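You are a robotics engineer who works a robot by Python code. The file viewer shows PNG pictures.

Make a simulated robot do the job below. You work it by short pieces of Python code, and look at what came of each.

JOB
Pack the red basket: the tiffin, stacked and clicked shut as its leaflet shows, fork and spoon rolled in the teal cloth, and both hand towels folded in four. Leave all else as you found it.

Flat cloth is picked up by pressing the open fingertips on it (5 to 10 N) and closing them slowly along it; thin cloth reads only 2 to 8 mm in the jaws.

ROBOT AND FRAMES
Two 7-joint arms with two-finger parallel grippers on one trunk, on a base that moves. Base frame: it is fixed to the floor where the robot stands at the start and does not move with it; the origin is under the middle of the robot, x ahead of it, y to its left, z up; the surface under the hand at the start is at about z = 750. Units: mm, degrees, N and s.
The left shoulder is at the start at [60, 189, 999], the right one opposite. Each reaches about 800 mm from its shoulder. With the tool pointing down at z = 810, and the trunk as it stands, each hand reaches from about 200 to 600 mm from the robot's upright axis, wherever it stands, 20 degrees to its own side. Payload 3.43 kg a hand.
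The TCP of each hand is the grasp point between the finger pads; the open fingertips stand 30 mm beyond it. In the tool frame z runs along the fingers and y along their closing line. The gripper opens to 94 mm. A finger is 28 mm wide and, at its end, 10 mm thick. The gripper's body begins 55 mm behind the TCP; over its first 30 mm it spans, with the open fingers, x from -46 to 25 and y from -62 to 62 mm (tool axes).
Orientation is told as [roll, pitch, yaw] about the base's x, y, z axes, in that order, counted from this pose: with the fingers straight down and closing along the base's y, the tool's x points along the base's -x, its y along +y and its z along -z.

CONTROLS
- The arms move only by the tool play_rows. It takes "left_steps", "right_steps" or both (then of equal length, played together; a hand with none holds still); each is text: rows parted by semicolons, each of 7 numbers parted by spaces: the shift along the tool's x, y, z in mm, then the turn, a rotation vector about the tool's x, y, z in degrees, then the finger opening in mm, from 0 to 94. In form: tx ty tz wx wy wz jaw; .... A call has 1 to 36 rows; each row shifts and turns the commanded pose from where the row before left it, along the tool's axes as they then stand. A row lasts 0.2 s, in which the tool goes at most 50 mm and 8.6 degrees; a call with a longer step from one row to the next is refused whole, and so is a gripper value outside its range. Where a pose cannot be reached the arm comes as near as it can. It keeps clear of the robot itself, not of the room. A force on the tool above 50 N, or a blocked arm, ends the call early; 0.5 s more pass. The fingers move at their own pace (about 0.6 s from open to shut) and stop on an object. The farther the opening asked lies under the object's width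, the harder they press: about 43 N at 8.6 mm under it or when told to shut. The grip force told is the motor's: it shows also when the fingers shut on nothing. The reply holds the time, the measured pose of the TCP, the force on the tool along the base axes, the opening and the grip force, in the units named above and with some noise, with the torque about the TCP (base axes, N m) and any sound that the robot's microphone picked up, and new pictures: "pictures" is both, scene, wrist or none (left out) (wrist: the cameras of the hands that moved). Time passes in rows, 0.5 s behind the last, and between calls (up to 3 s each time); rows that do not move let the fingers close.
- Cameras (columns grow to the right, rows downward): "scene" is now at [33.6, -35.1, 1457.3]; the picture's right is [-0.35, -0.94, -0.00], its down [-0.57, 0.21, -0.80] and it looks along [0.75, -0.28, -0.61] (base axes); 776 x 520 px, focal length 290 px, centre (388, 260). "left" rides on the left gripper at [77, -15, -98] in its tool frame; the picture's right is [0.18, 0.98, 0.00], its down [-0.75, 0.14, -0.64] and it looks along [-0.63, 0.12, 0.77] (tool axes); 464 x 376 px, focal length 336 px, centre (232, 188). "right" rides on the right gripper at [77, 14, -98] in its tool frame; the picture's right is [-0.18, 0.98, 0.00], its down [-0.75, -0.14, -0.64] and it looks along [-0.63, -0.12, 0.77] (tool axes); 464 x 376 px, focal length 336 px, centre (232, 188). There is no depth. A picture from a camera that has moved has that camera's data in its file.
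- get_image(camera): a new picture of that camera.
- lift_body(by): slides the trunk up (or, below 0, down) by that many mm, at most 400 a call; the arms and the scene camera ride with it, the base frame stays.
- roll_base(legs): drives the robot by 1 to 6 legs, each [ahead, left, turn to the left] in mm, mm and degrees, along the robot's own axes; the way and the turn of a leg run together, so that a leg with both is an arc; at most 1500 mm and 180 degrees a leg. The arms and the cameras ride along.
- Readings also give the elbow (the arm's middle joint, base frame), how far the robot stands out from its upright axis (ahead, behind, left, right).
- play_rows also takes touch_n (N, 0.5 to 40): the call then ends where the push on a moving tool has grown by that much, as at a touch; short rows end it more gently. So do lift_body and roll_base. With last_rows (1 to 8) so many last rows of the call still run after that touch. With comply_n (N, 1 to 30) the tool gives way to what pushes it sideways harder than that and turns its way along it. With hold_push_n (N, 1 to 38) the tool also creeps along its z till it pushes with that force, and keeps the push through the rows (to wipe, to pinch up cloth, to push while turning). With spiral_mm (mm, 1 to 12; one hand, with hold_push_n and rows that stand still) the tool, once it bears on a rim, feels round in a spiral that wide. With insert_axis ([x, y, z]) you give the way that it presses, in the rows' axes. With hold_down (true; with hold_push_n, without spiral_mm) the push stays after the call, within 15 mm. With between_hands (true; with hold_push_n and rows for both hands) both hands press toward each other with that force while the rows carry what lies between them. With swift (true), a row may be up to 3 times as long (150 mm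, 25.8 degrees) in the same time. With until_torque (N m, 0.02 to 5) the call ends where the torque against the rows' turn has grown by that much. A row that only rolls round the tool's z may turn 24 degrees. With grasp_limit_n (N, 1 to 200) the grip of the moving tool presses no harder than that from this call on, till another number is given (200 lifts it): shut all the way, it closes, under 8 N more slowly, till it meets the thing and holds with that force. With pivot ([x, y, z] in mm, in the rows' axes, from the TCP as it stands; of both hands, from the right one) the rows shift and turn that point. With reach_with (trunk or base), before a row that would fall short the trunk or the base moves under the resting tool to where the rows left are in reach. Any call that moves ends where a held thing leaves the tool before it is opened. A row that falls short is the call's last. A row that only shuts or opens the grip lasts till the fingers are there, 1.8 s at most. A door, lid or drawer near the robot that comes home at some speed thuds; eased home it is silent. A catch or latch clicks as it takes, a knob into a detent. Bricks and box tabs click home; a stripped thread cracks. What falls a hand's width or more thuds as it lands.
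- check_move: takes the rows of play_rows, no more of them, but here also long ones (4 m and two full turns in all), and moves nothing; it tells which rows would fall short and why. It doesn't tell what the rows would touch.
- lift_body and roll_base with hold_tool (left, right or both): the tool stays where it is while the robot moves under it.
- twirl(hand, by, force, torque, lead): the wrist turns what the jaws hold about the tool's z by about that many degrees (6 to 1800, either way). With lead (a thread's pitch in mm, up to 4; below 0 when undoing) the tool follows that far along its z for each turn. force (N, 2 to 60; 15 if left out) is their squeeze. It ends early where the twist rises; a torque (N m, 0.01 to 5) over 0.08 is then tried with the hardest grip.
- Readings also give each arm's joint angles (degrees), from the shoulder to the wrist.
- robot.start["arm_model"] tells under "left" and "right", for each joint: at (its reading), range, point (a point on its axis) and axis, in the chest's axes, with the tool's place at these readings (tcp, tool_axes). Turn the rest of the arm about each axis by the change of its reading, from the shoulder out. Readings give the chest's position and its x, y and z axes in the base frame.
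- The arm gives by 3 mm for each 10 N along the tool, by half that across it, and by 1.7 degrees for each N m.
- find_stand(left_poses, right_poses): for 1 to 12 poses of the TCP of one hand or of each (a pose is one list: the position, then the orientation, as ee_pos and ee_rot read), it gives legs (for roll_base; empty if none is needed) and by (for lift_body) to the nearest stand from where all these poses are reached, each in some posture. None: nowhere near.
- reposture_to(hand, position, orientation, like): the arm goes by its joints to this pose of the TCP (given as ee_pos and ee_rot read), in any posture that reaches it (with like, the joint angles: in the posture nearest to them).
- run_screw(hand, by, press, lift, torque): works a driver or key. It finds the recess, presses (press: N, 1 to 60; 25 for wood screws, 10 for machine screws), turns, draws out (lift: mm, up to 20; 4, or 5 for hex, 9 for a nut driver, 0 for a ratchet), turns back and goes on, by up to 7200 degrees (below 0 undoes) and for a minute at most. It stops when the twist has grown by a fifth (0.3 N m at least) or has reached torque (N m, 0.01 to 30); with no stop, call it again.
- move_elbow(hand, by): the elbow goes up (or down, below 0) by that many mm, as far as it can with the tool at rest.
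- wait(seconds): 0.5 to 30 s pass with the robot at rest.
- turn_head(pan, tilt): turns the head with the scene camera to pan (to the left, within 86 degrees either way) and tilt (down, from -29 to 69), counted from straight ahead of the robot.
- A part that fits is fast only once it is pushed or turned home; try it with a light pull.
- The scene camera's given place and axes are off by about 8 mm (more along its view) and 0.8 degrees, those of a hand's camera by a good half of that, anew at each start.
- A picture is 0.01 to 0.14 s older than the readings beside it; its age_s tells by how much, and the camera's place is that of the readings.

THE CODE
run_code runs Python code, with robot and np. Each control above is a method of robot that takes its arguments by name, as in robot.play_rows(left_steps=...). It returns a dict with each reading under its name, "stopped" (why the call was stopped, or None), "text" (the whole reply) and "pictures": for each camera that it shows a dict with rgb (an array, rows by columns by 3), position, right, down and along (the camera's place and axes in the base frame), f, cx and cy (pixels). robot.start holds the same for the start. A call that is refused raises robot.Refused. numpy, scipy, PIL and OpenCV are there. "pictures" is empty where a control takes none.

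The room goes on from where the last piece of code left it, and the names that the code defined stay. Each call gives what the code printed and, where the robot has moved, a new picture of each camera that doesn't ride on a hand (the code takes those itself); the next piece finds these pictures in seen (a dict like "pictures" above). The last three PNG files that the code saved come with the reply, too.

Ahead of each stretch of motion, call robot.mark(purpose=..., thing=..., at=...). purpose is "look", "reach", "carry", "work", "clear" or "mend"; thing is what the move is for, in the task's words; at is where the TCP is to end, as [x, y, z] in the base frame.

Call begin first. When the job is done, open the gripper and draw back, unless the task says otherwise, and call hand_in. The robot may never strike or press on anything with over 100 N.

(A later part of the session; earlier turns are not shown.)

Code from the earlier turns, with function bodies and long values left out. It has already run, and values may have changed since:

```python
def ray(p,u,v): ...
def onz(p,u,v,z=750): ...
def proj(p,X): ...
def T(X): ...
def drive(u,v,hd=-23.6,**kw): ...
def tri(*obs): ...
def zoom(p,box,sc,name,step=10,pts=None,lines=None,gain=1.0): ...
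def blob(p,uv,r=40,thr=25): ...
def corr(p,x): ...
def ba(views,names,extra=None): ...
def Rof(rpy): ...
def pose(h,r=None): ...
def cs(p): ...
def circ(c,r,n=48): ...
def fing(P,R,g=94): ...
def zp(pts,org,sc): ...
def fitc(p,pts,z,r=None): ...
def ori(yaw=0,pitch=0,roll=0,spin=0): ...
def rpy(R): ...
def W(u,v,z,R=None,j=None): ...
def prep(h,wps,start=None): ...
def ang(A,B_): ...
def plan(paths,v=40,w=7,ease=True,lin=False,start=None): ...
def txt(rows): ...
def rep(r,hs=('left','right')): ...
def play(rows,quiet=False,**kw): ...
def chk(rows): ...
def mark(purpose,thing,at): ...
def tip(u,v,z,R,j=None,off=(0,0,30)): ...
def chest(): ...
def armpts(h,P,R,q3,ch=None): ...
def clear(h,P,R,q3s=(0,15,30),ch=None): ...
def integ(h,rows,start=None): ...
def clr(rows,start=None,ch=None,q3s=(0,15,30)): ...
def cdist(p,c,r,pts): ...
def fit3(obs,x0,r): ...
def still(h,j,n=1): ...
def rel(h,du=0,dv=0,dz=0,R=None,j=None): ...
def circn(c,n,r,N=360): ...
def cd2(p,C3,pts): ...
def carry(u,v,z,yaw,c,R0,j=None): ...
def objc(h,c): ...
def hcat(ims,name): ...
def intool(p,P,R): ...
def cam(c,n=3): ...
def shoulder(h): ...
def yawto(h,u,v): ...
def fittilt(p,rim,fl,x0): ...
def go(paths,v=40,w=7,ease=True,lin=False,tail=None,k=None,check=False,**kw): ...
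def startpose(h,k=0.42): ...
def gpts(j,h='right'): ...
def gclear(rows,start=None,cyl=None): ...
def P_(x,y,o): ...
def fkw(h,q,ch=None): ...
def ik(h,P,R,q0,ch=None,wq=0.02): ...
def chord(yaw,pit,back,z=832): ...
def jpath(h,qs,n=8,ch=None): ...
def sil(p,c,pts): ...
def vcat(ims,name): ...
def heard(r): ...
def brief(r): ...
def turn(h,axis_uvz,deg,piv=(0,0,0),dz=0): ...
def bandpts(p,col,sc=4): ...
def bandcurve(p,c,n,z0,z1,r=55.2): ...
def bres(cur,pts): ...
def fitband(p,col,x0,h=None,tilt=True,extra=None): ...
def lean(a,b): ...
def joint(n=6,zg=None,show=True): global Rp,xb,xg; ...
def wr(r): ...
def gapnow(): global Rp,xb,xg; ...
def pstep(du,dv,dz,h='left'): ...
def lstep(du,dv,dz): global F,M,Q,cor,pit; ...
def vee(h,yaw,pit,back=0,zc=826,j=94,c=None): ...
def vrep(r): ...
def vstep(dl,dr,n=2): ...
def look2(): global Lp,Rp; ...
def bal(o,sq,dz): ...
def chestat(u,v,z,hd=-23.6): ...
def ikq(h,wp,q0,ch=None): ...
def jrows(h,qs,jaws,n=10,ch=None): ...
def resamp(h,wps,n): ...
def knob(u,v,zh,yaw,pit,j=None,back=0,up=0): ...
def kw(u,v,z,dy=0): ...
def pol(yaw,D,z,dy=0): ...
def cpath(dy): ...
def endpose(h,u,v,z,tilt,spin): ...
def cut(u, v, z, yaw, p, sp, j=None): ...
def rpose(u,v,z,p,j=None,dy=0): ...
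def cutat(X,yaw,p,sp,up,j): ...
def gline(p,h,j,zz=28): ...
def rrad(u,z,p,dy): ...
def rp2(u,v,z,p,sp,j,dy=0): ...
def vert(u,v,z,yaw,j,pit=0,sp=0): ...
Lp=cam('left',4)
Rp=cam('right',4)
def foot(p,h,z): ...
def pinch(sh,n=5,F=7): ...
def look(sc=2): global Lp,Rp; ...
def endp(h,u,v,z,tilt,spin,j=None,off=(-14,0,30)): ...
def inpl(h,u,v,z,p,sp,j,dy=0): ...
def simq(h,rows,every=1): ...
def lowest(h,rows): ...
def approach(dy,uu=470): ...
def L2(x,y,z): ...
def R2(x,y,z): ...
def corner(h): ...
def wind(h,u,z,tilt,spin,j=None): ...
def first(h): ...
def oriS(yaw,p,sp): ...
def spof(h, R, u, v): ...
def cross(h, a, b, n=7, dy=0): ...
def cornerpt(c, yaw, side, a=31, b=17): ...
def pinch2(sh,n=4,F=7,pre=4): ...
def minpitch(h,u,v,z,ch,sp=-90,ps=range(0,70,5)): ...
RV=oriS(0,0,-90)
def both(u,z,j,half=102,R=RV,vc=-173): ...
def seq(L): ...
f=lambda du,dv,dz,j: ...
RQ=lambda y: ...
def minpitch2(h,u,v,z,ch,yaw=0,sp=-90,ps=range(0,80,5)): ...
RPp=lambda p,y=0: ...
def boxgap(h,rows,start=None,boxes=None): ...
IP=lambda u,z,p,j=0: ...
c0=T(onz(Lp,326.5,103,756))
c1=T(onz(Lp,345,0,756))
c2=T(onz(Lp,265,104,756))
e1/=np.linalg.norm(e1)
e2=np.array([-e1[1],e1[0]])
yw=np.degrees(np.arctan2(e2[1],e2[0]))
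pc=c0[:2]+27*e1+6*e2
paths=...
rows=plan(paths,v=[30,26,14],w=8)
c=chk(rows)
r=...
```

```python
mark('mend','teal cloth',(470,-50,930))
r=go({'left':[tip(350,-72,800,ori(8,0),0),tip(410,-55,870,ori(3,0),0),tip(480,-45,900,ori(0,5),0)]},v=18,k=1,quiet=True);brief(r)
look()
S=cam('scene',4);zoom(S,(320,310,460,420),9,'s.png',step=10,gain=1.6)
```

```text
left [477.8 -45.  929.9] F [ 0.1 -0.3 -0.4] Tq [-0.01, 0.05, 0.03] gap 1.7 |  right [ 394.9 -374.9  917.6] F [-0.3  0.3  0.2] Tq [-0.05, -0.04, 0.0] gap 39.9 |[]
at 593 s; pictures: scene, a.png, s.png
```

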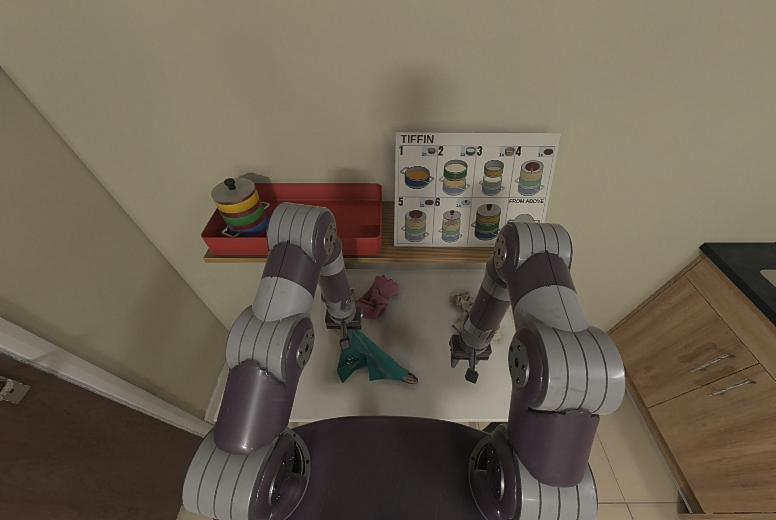

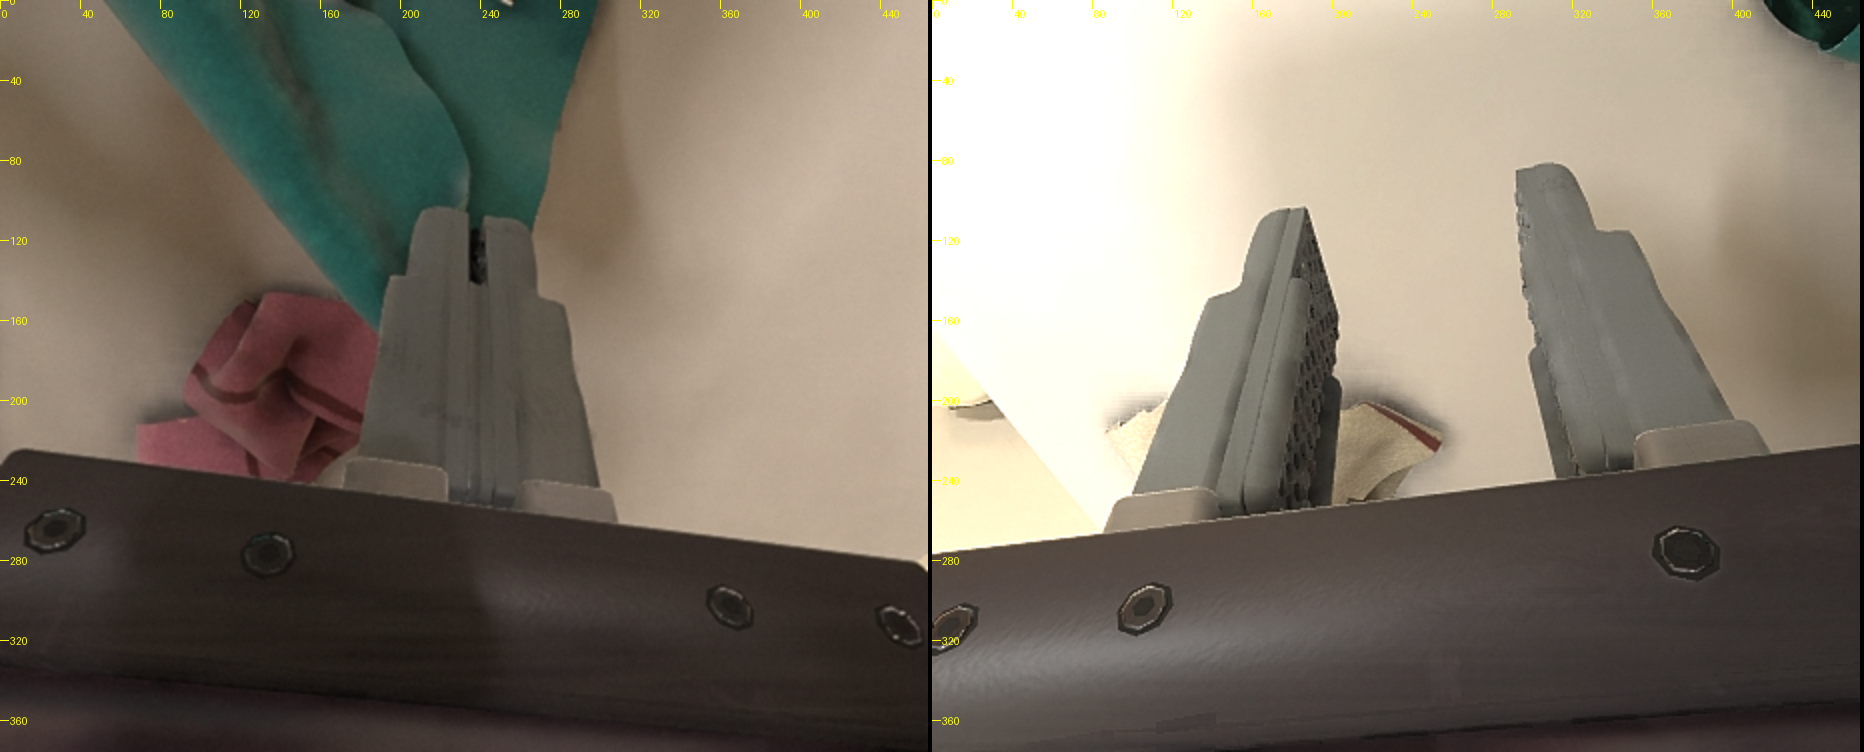

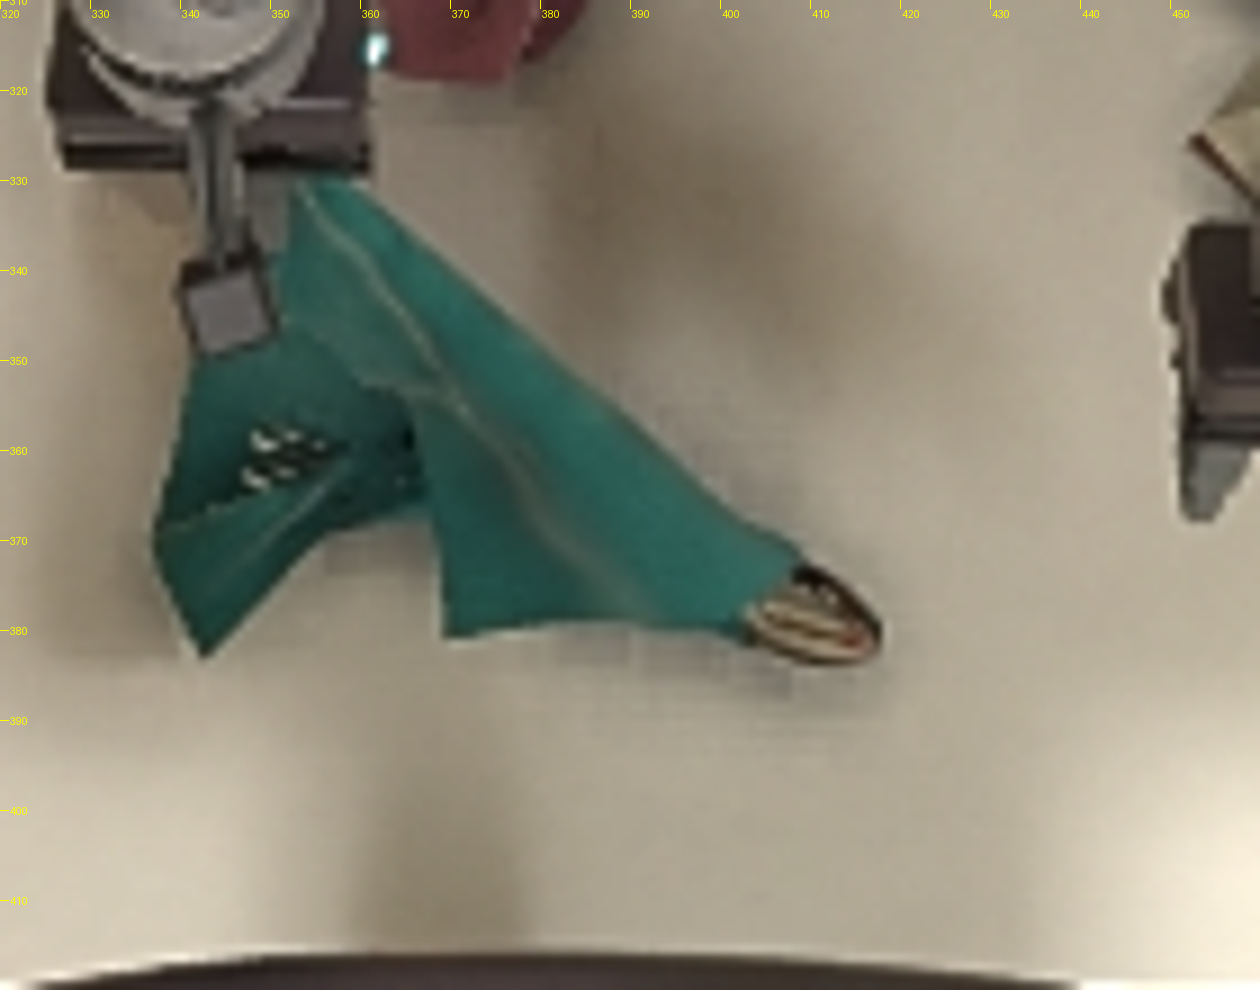

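```python
print([T(onz(S,*p,754)) for p in[(369.2,380.8),(385,379),(367.5,368),(410,379),(342.7,383)]])
c0=T(onz(S,369.2,380.8,754))
mark('mend','teal cloth',(c0[0]+24,c0[1]-8,800))
paths={'right':[tip(405,-290,860,ori(40,8),36),tip(c0[0]+24,c0[1]-40,815,ori(85,16),30),tip(c0[0]+24,c0[1]-14,785,ori(90,16),28)]}
rows=plan(paths,v=[36,34,18],w=8);c=chk(rows);simq('right',rows['right'],2)
```

```text
[array([ 384.7, -105.9,  754. ]), array([ 391.5, -156.3,  754. ]), array([425.7, -97.6, 754. ]), array([ 393.5, -236.7,  754. ]), array([375.9, -21.9, 754. ])]
15 rows: every row is in reach
right [[38, 1, -43], [36, 3, -51], [36, 5, -61], [38, 9, -72], [40, 13, -81], [42, 17, -91], [42, 20, -98], [42, 21, -99]] [-30, 40, 87, 28, 42, 21, -99]
at 593 s; pictures: scene
```

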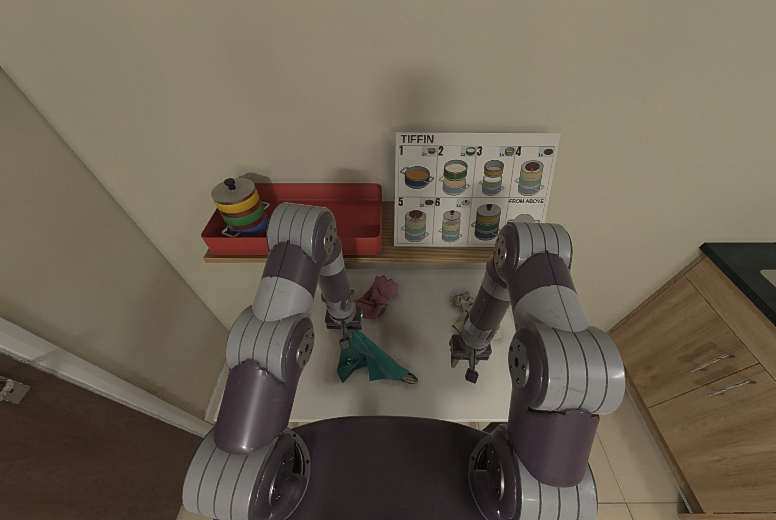

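```python
r=play(rows,quiet=True);brief(r)
look()
```

```text
left [477.7 -45.  929.9] F [ 0.1 -0.5 -0.3] Tq [0.01, 0.06, 0.04] gap 1.7 |  right [ 408.2 -128.4  813.3] F [0.1 0.  0.4] Tq [-0.01, -0.02, -0.01] gap 27.7 |[]
at 598 s; pictures: scene, a.png
```

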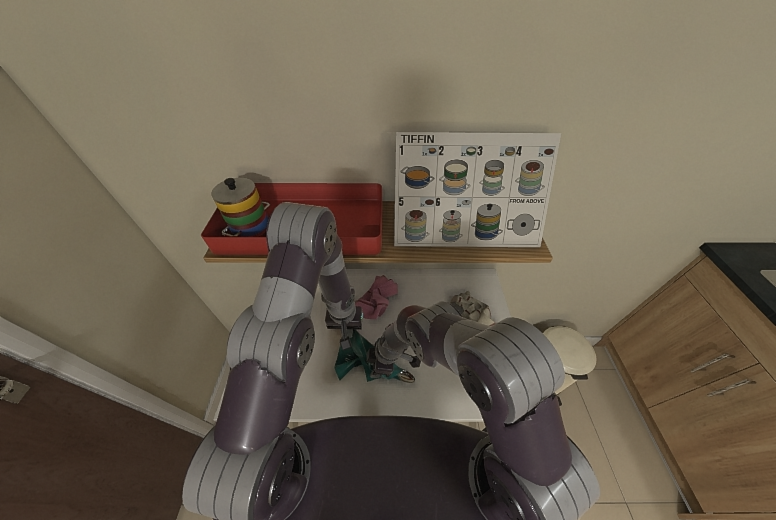

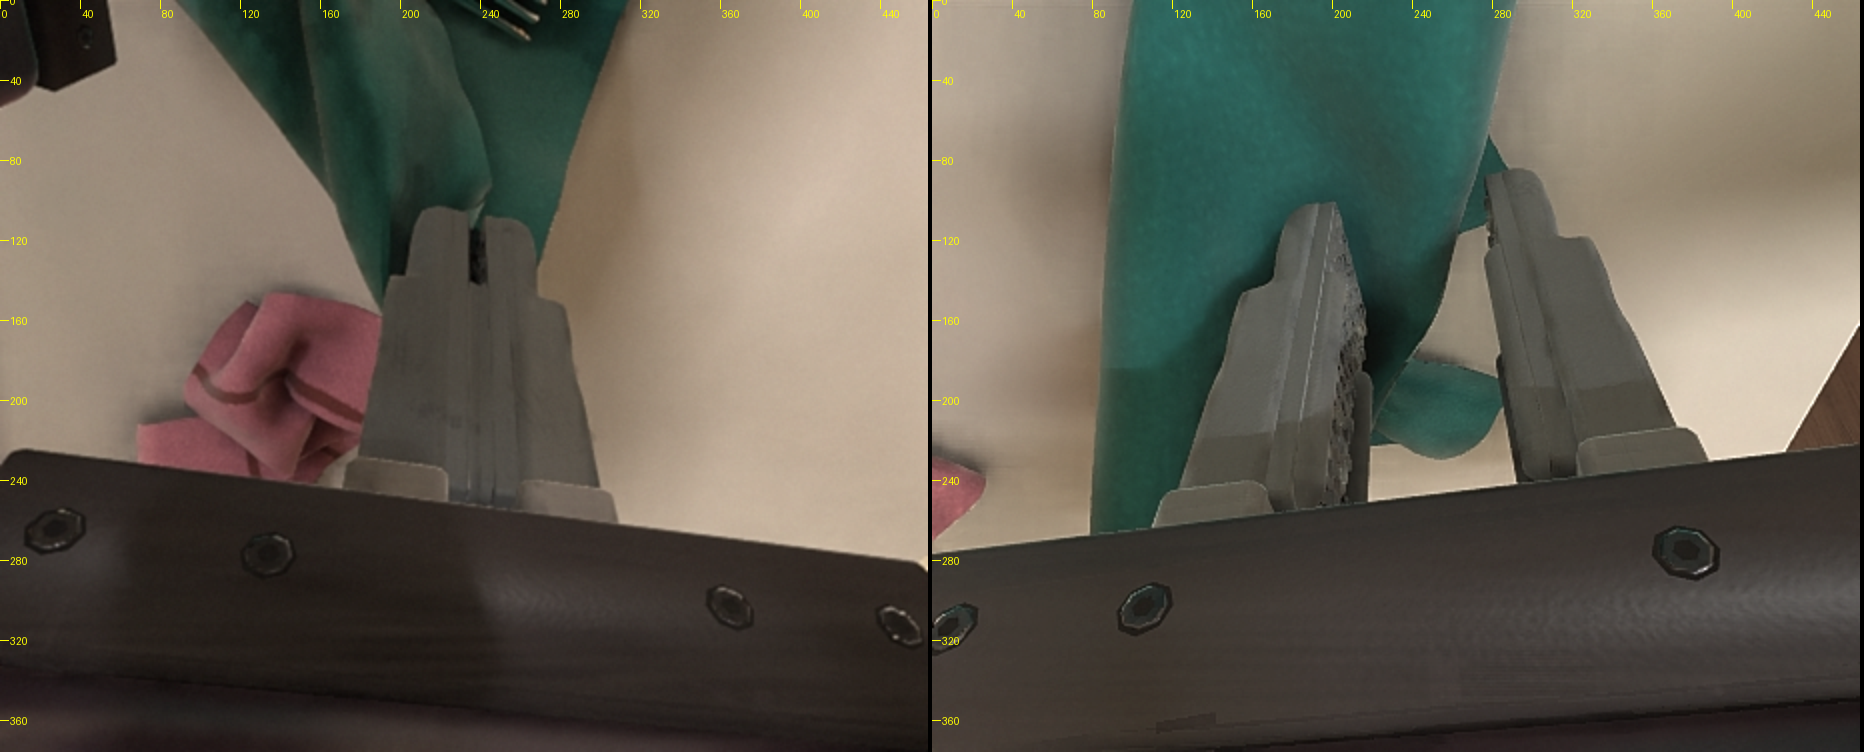

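```python
print([T(onz(Rp,*p,753)) for p in[(277,68),(288,86),(263,117),(277,113),(236,180),(283,190)]])
S=cam('scene',4)
hcat([zoom(Rp,(200,30,340,170),6,None,step=10,gain=1.5),zoom(S,(345,345,405,405),14,None,step=10,gain=1.8)],'a.png')
```

```text
[array([ 390.6, -119.5,  753. ]), array([ 386. , -108.1,  753. ]), array([399.9, -90.3, 753. ]), array([392.4, -91.6, 753. ]), array([423.5, -36.5, 753. ]), array([392.9, -16.5, 753. ])]
at 598 s; pictures: a.png
```

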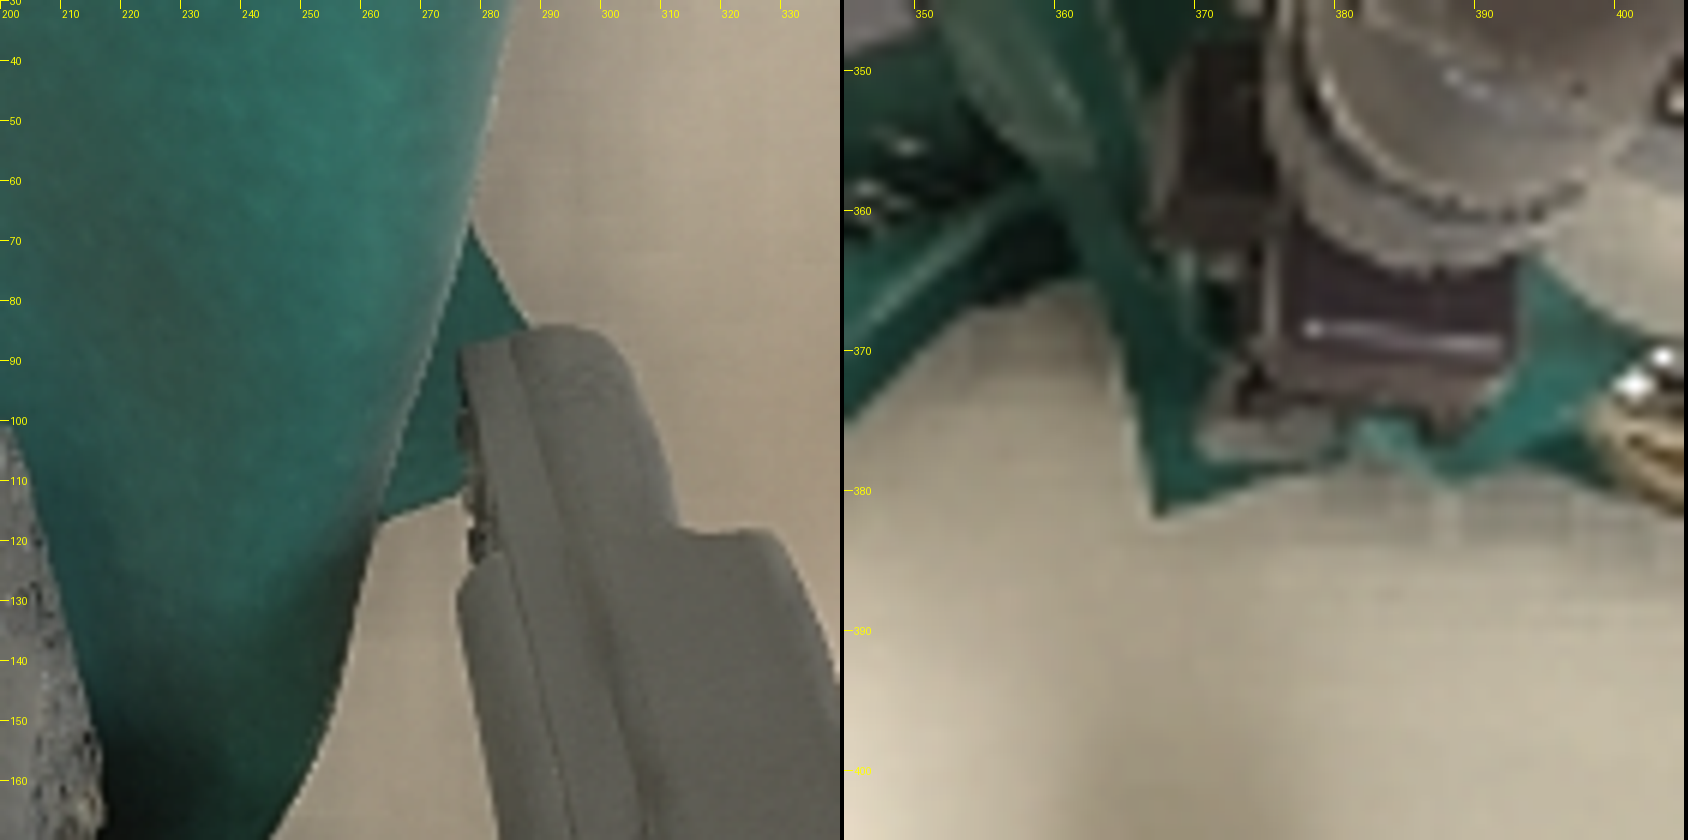

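```python
mark('mend','teal cloth',(450,60,1030))
paths={'right':[tip(395,-150,815,ori(90,16),30),tip(385,-230,870,ori(90,12),36),tip(380,-290,900,ori(90,8),40)],
       'left':[tip(478,-42,905,ori(0,5),0),tip(468,0,955,ori(0,5),0),tip(455,50,1010,ori(0,5),0)]}
rows=plan(paths,v=[20,14,14],w=8);c=chk(rows)
r=play(rows,quiet=True);brief(r)
look()
S=cam('scene',4);zoom(S,(270,290,460,420),7,'s.png',step=10,gain=1.6)
```

```text
16 rows: every row is in reach
  left [ 452.2   50.5 1040.2] F [ 0.4 -0.2 -0.2] Tq [-0.0, 0.05, 0.04] gap 1.7 |  right [ 380.  -294.3  930.2] F [0.  0.  0.1] Tq [-0.02, -0.01, -0.01] gap 39.9 |[]
at 605 s; pictures: scene, a.png, s.png
```

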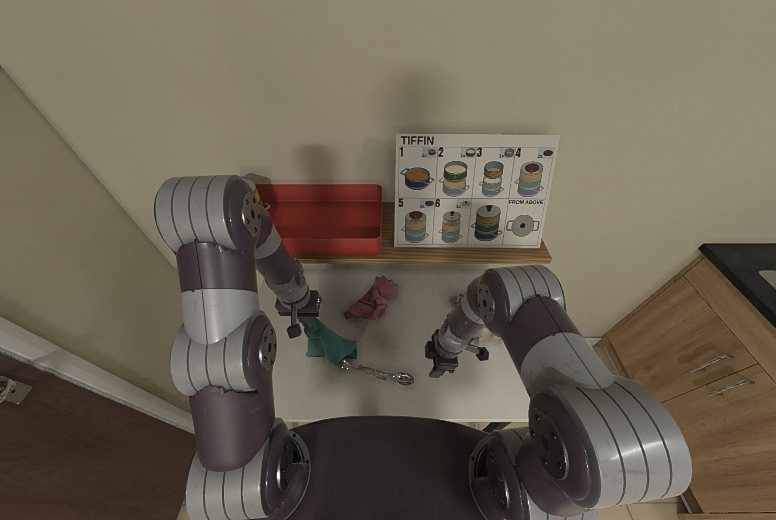

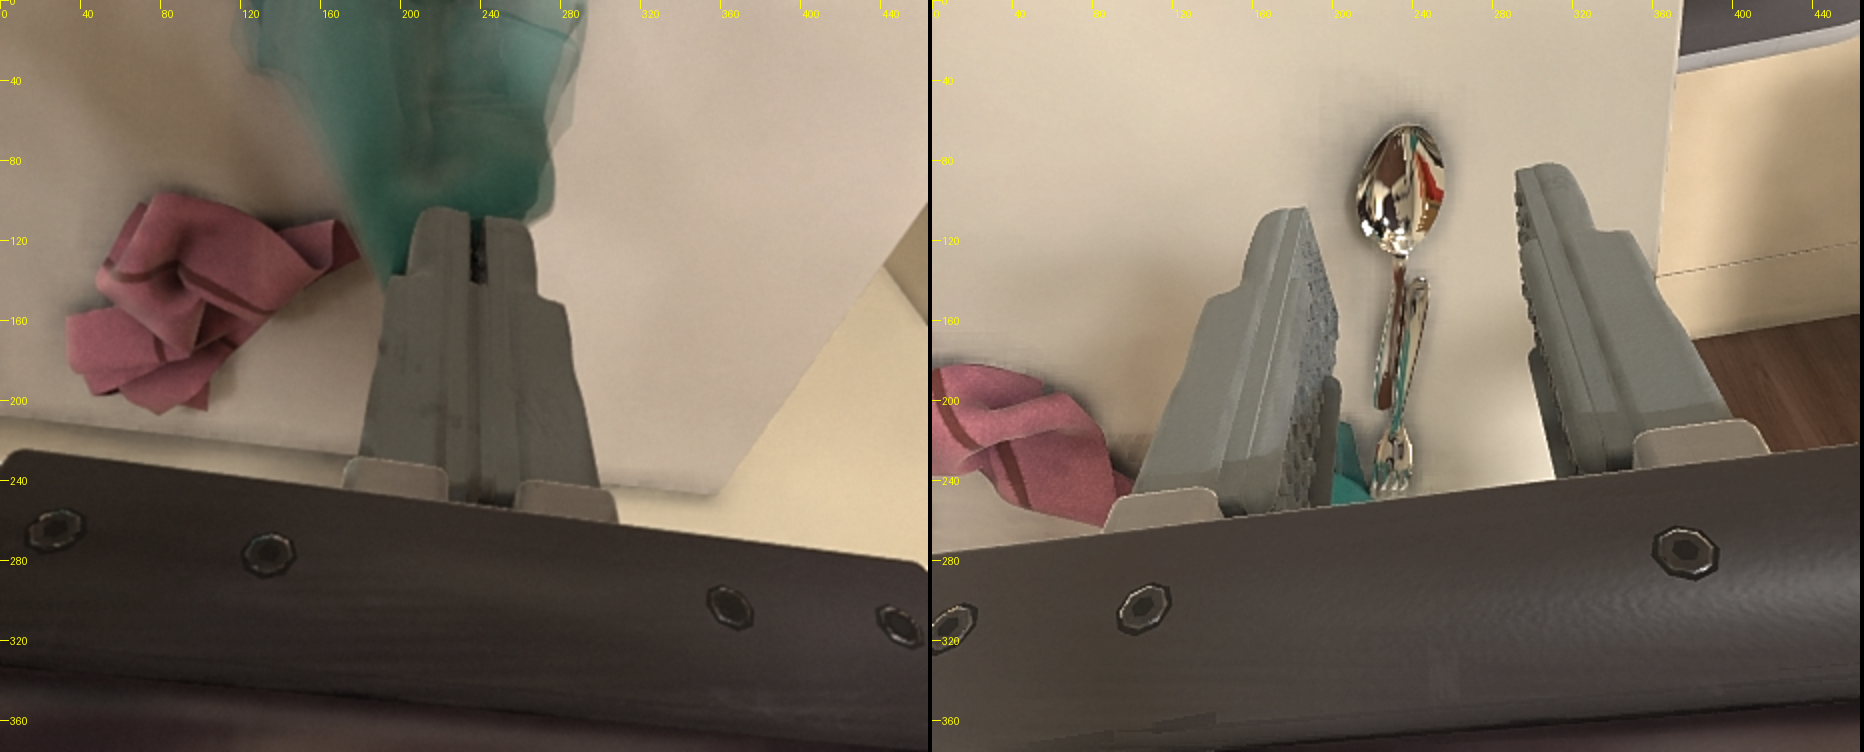

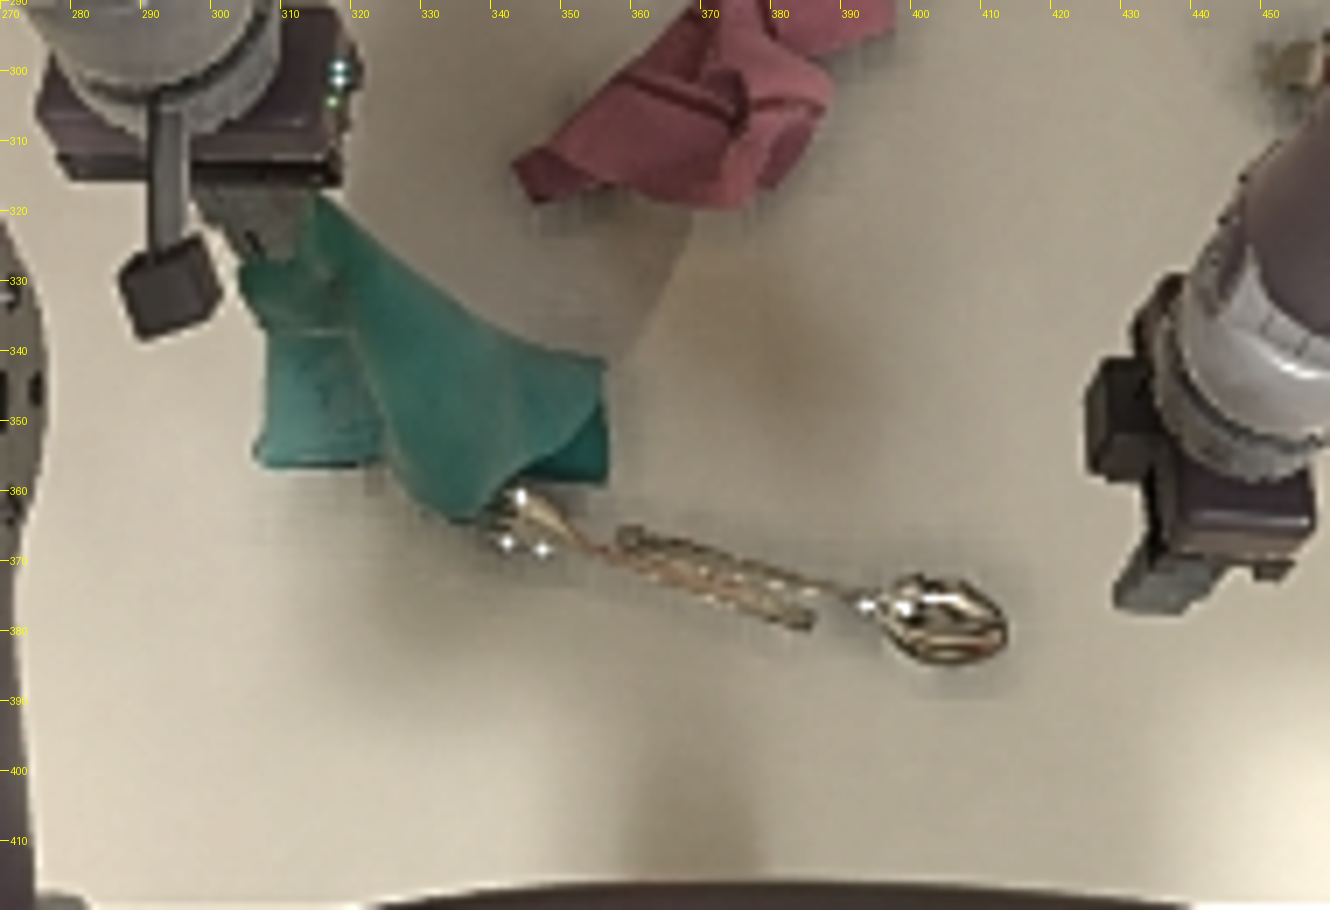

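```python
mark('mend','teal cloth',(410,180,1180))
paths={'right':[tip(380,-290,940,ori(90,18),44),tip(385,-270,975,ori(90,32),50)],
       'left':[tip(440,45,1090,ori(0,6),0),tip(420,25,1155,ori(0,8),0)]}
rows=plan(paths,v=[24,22],w=7);c=chk(rows);simq('right',rows['right'],2)
r=play(rows,quiet=True);brief(r)
r=drive(35,-20);brief(r)
robot.wait(seconds=1.5)
look()
S=cam('scene',4);zoom(S,(250,250,450,420),7,'s.png',step=10,gain=1.6)
```

```text
8 rows: every row is in reach
right [[34, 17, -117], [40, 24, -126], [45, 32, -134], [50, 40, -140]] [7, -10, 89, 76, 52, 42, -141]
  left [ 414.9   25.2 1184. ] F [ 0.3 -0.5 -0.1] Tq [0.04, 0.05, 0.05] gap 1.7 |  right [ 385.1 -286.6 1000.2] F [ 0.2 -0.1  0.4] Tq [-0.03, 0.01, 0.01] gap 50.8 |[] 
base [ 35.2 -22.9   0. ] -24.0 None
  left [ 407.5  175.  1184. ] F [ 0.4 -0.2  0.4] Tq [0.01, 0.08, 0.05] gap 1.7 |  right [ 376.8 -136.4 1000. ] F [-0.3 -0.   0.2] Tq [-0.02, -0.04, -0.02] gap 50.8 |[]
at 614 s; pictures: scene, a.png, s.png
```

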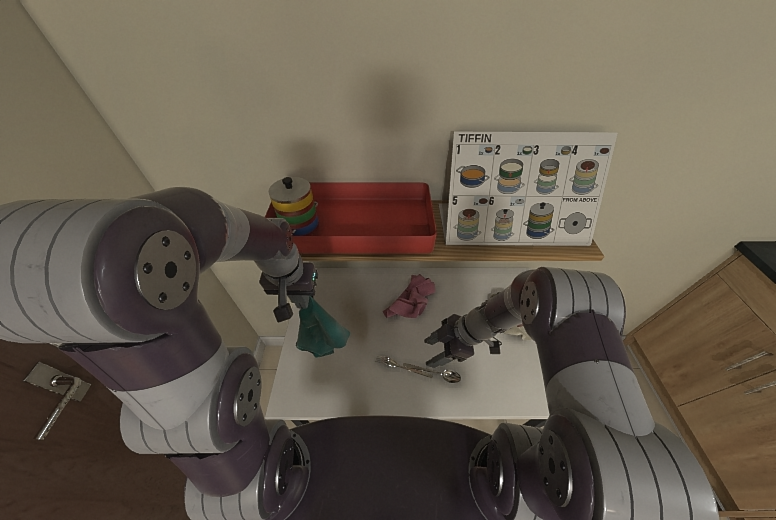

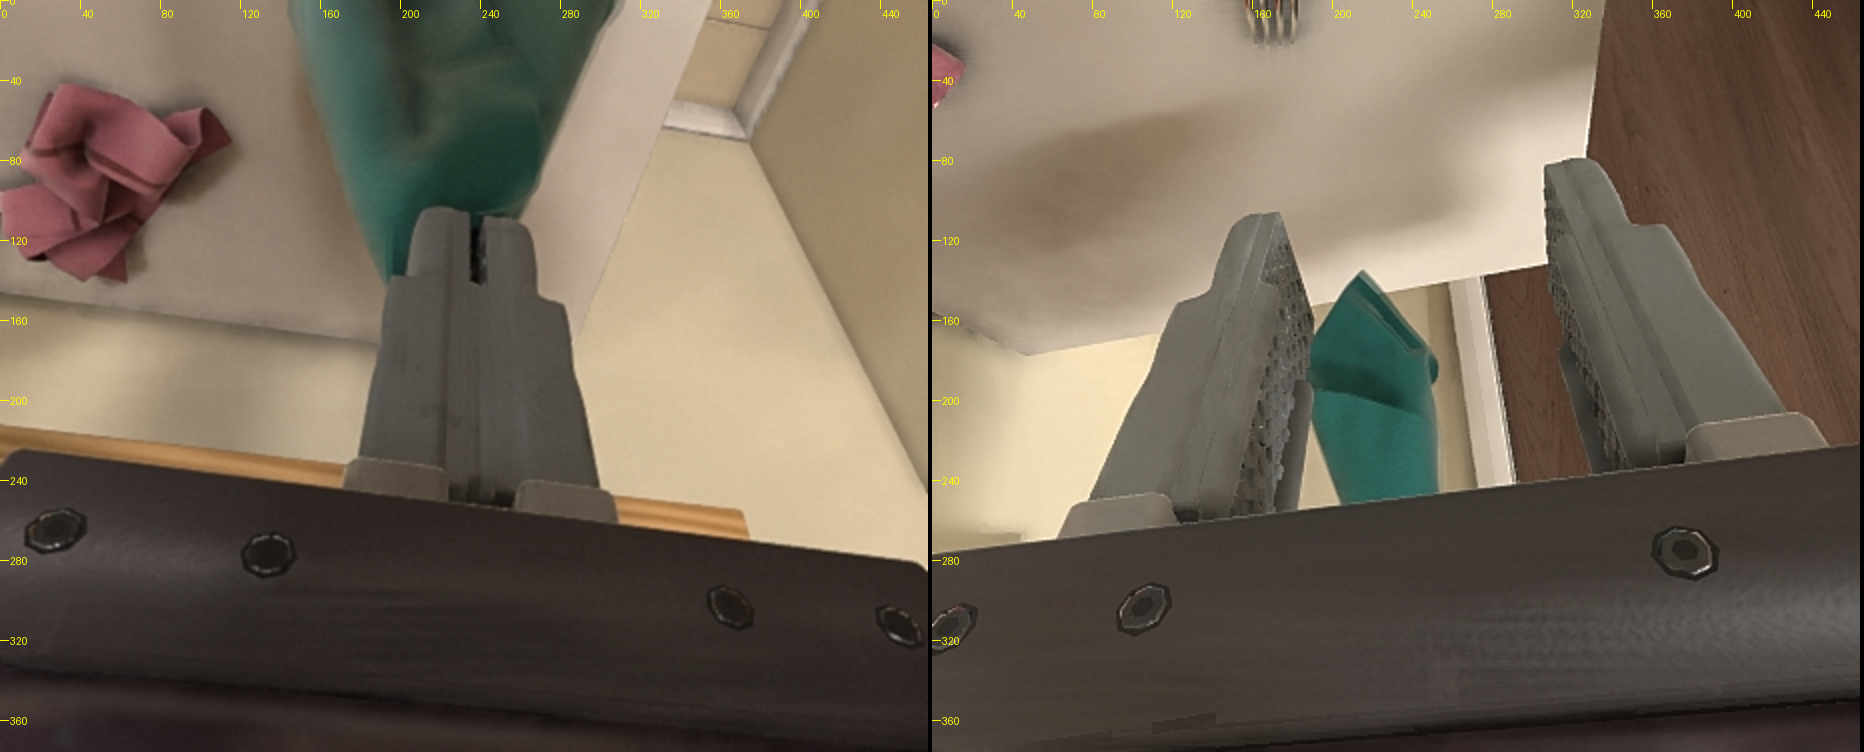

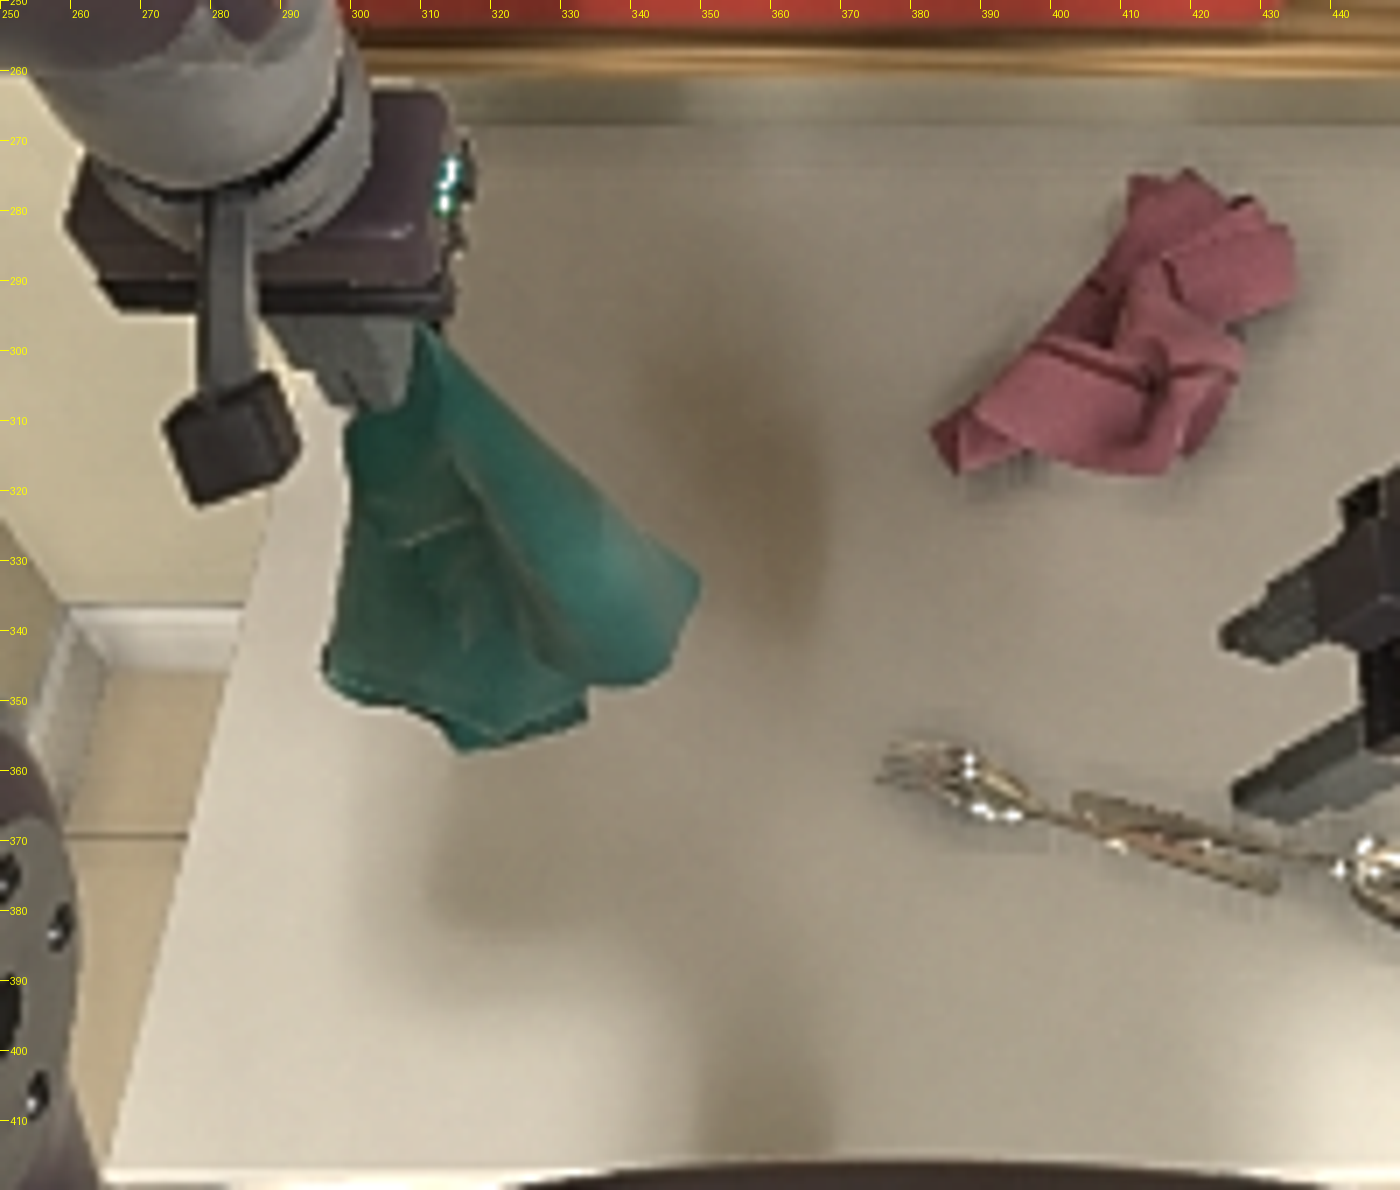

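```python
S=cam('scene',6);Rp=cam('right',6)
hcat([zoom(S,(290,290,360,365),13,None,step=10,gain=2.0),zoom(Rp,(175,125,275,255),7.5,None,step=10,gain=1.8)],'a.png')
def epi(p,u,v,q,ds=np.arange(300,1200,20)):
    o,d=ray(p,u,v);return [proj(q,o+d*s) for s in ds]
for a,b in[((350,333),(189,193)),((333,352),(215,135)),((333,347),(245,206)),((316,357),(250,182)),((322,355),(248,176))]:
    X,e=tri((S,*a),(Rp,*b));print(a,b,T(X),e,'dist',round(np.linalg.norm(X-(pose('left')[0]+pose('left')[1][:,2]*30))))
```

```text
(350, 333) (189, 193) [456.   97.7 926.9] [3.4, 3.4] dist 244
(333, 352) (215, 135) [434.7 158.4 831.5] [0.1, 0.1] dist 324
(333, 347) (245, 206) [402.6 138.6 940.1] [0.7, 0.7] dist 217
(316, 357) (250, 182) [395.3 193.6 891.6] [2.7, 2.7] dist 264
(322, 355) (248, 176) [398.8 177.1 889.9] [0.6, 0.6] dist 265
at 614 s; pictures: a.png
```

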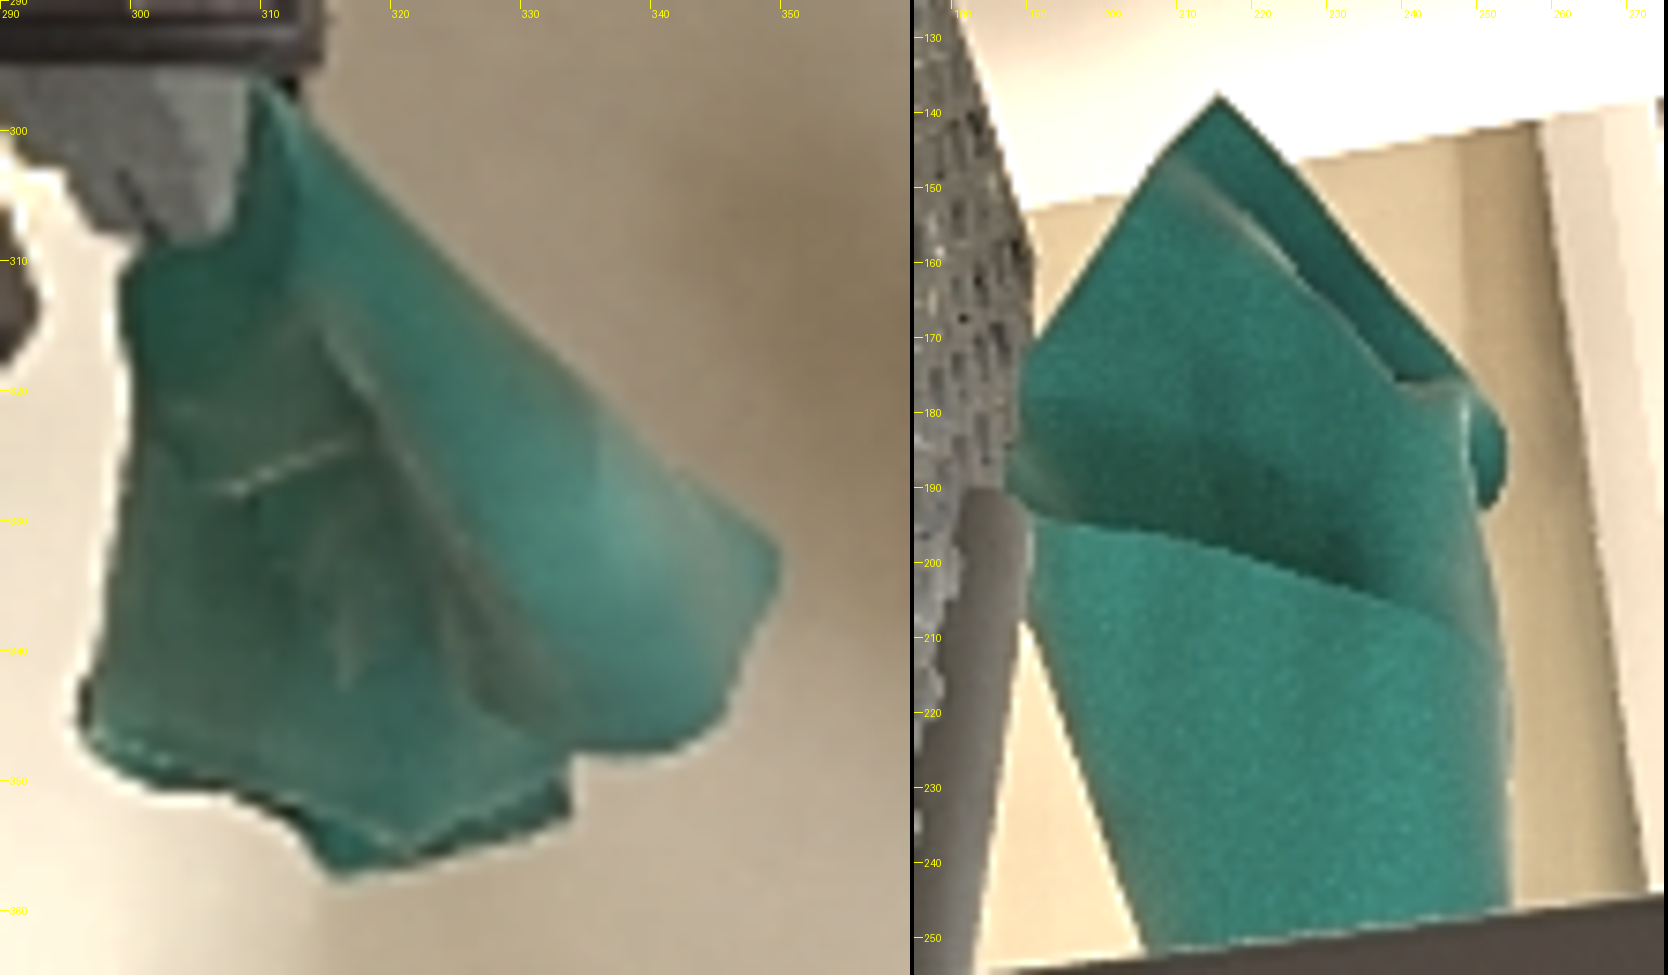

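```python
mark('mend','teal cloth',(420,330,850))
paths={'left':[tip(405,105,1100,ori(0,6),0),tip(408,125,1045,ori(0,4),0),tip(415,235,925,ori(0,0),0),tip(420,330,825,ori(0,0),0)],
       'right':[tip(378,-115,965,ori(90,28),46),tip(385,-100,945,ori(88,22),42),tip(405,-35,900,ori(80,12),36),tip(420,30,860,ori(75,8),32)]}
rows=plan(paths,v=[22,20,28,26],w=7);c=chk(rows);simq('right',rows['right'],3);simq('left',rows['left'],3)
if 'every row' in c['text']:
    r=play(rows,quiet=True);brief(r)
    look()
    S=cam('scene',4);zoom(S,(250,300,420,420),8,'s.png',step=10,gain=1.6)
```

```text
20 rows: every row is in reach
right [[54, 40, -144], [53, 37, -142], [53, 30, -135], [54, 22, -125], [51, 15, -110], [46, 11, -96], [37, 10, -79]] [-34, 47, 34, 85, 34, 10, -75]
left [[0, 34, 2], [-3, 27, 15], [-2, 19, 12], [-1, 10, 3], [1, 5, -10], [-1, 3, -17], [-1, 3, -25]] [27, 71, -3, 109, -1, 3, -26]
  left [419.  330.7 855.1] F [ 0.5 -0.1  0.3] Tq [-0.01, 0.06, 0.04] gap 1.7 |  right [419.2  26.6 889.7] F [-0.3 -0.   0.1] Tq [-0.02, -0.04, -0.01] gap 32.7 |[]
at 619 s; pictures: scene, a.png, s.png
```

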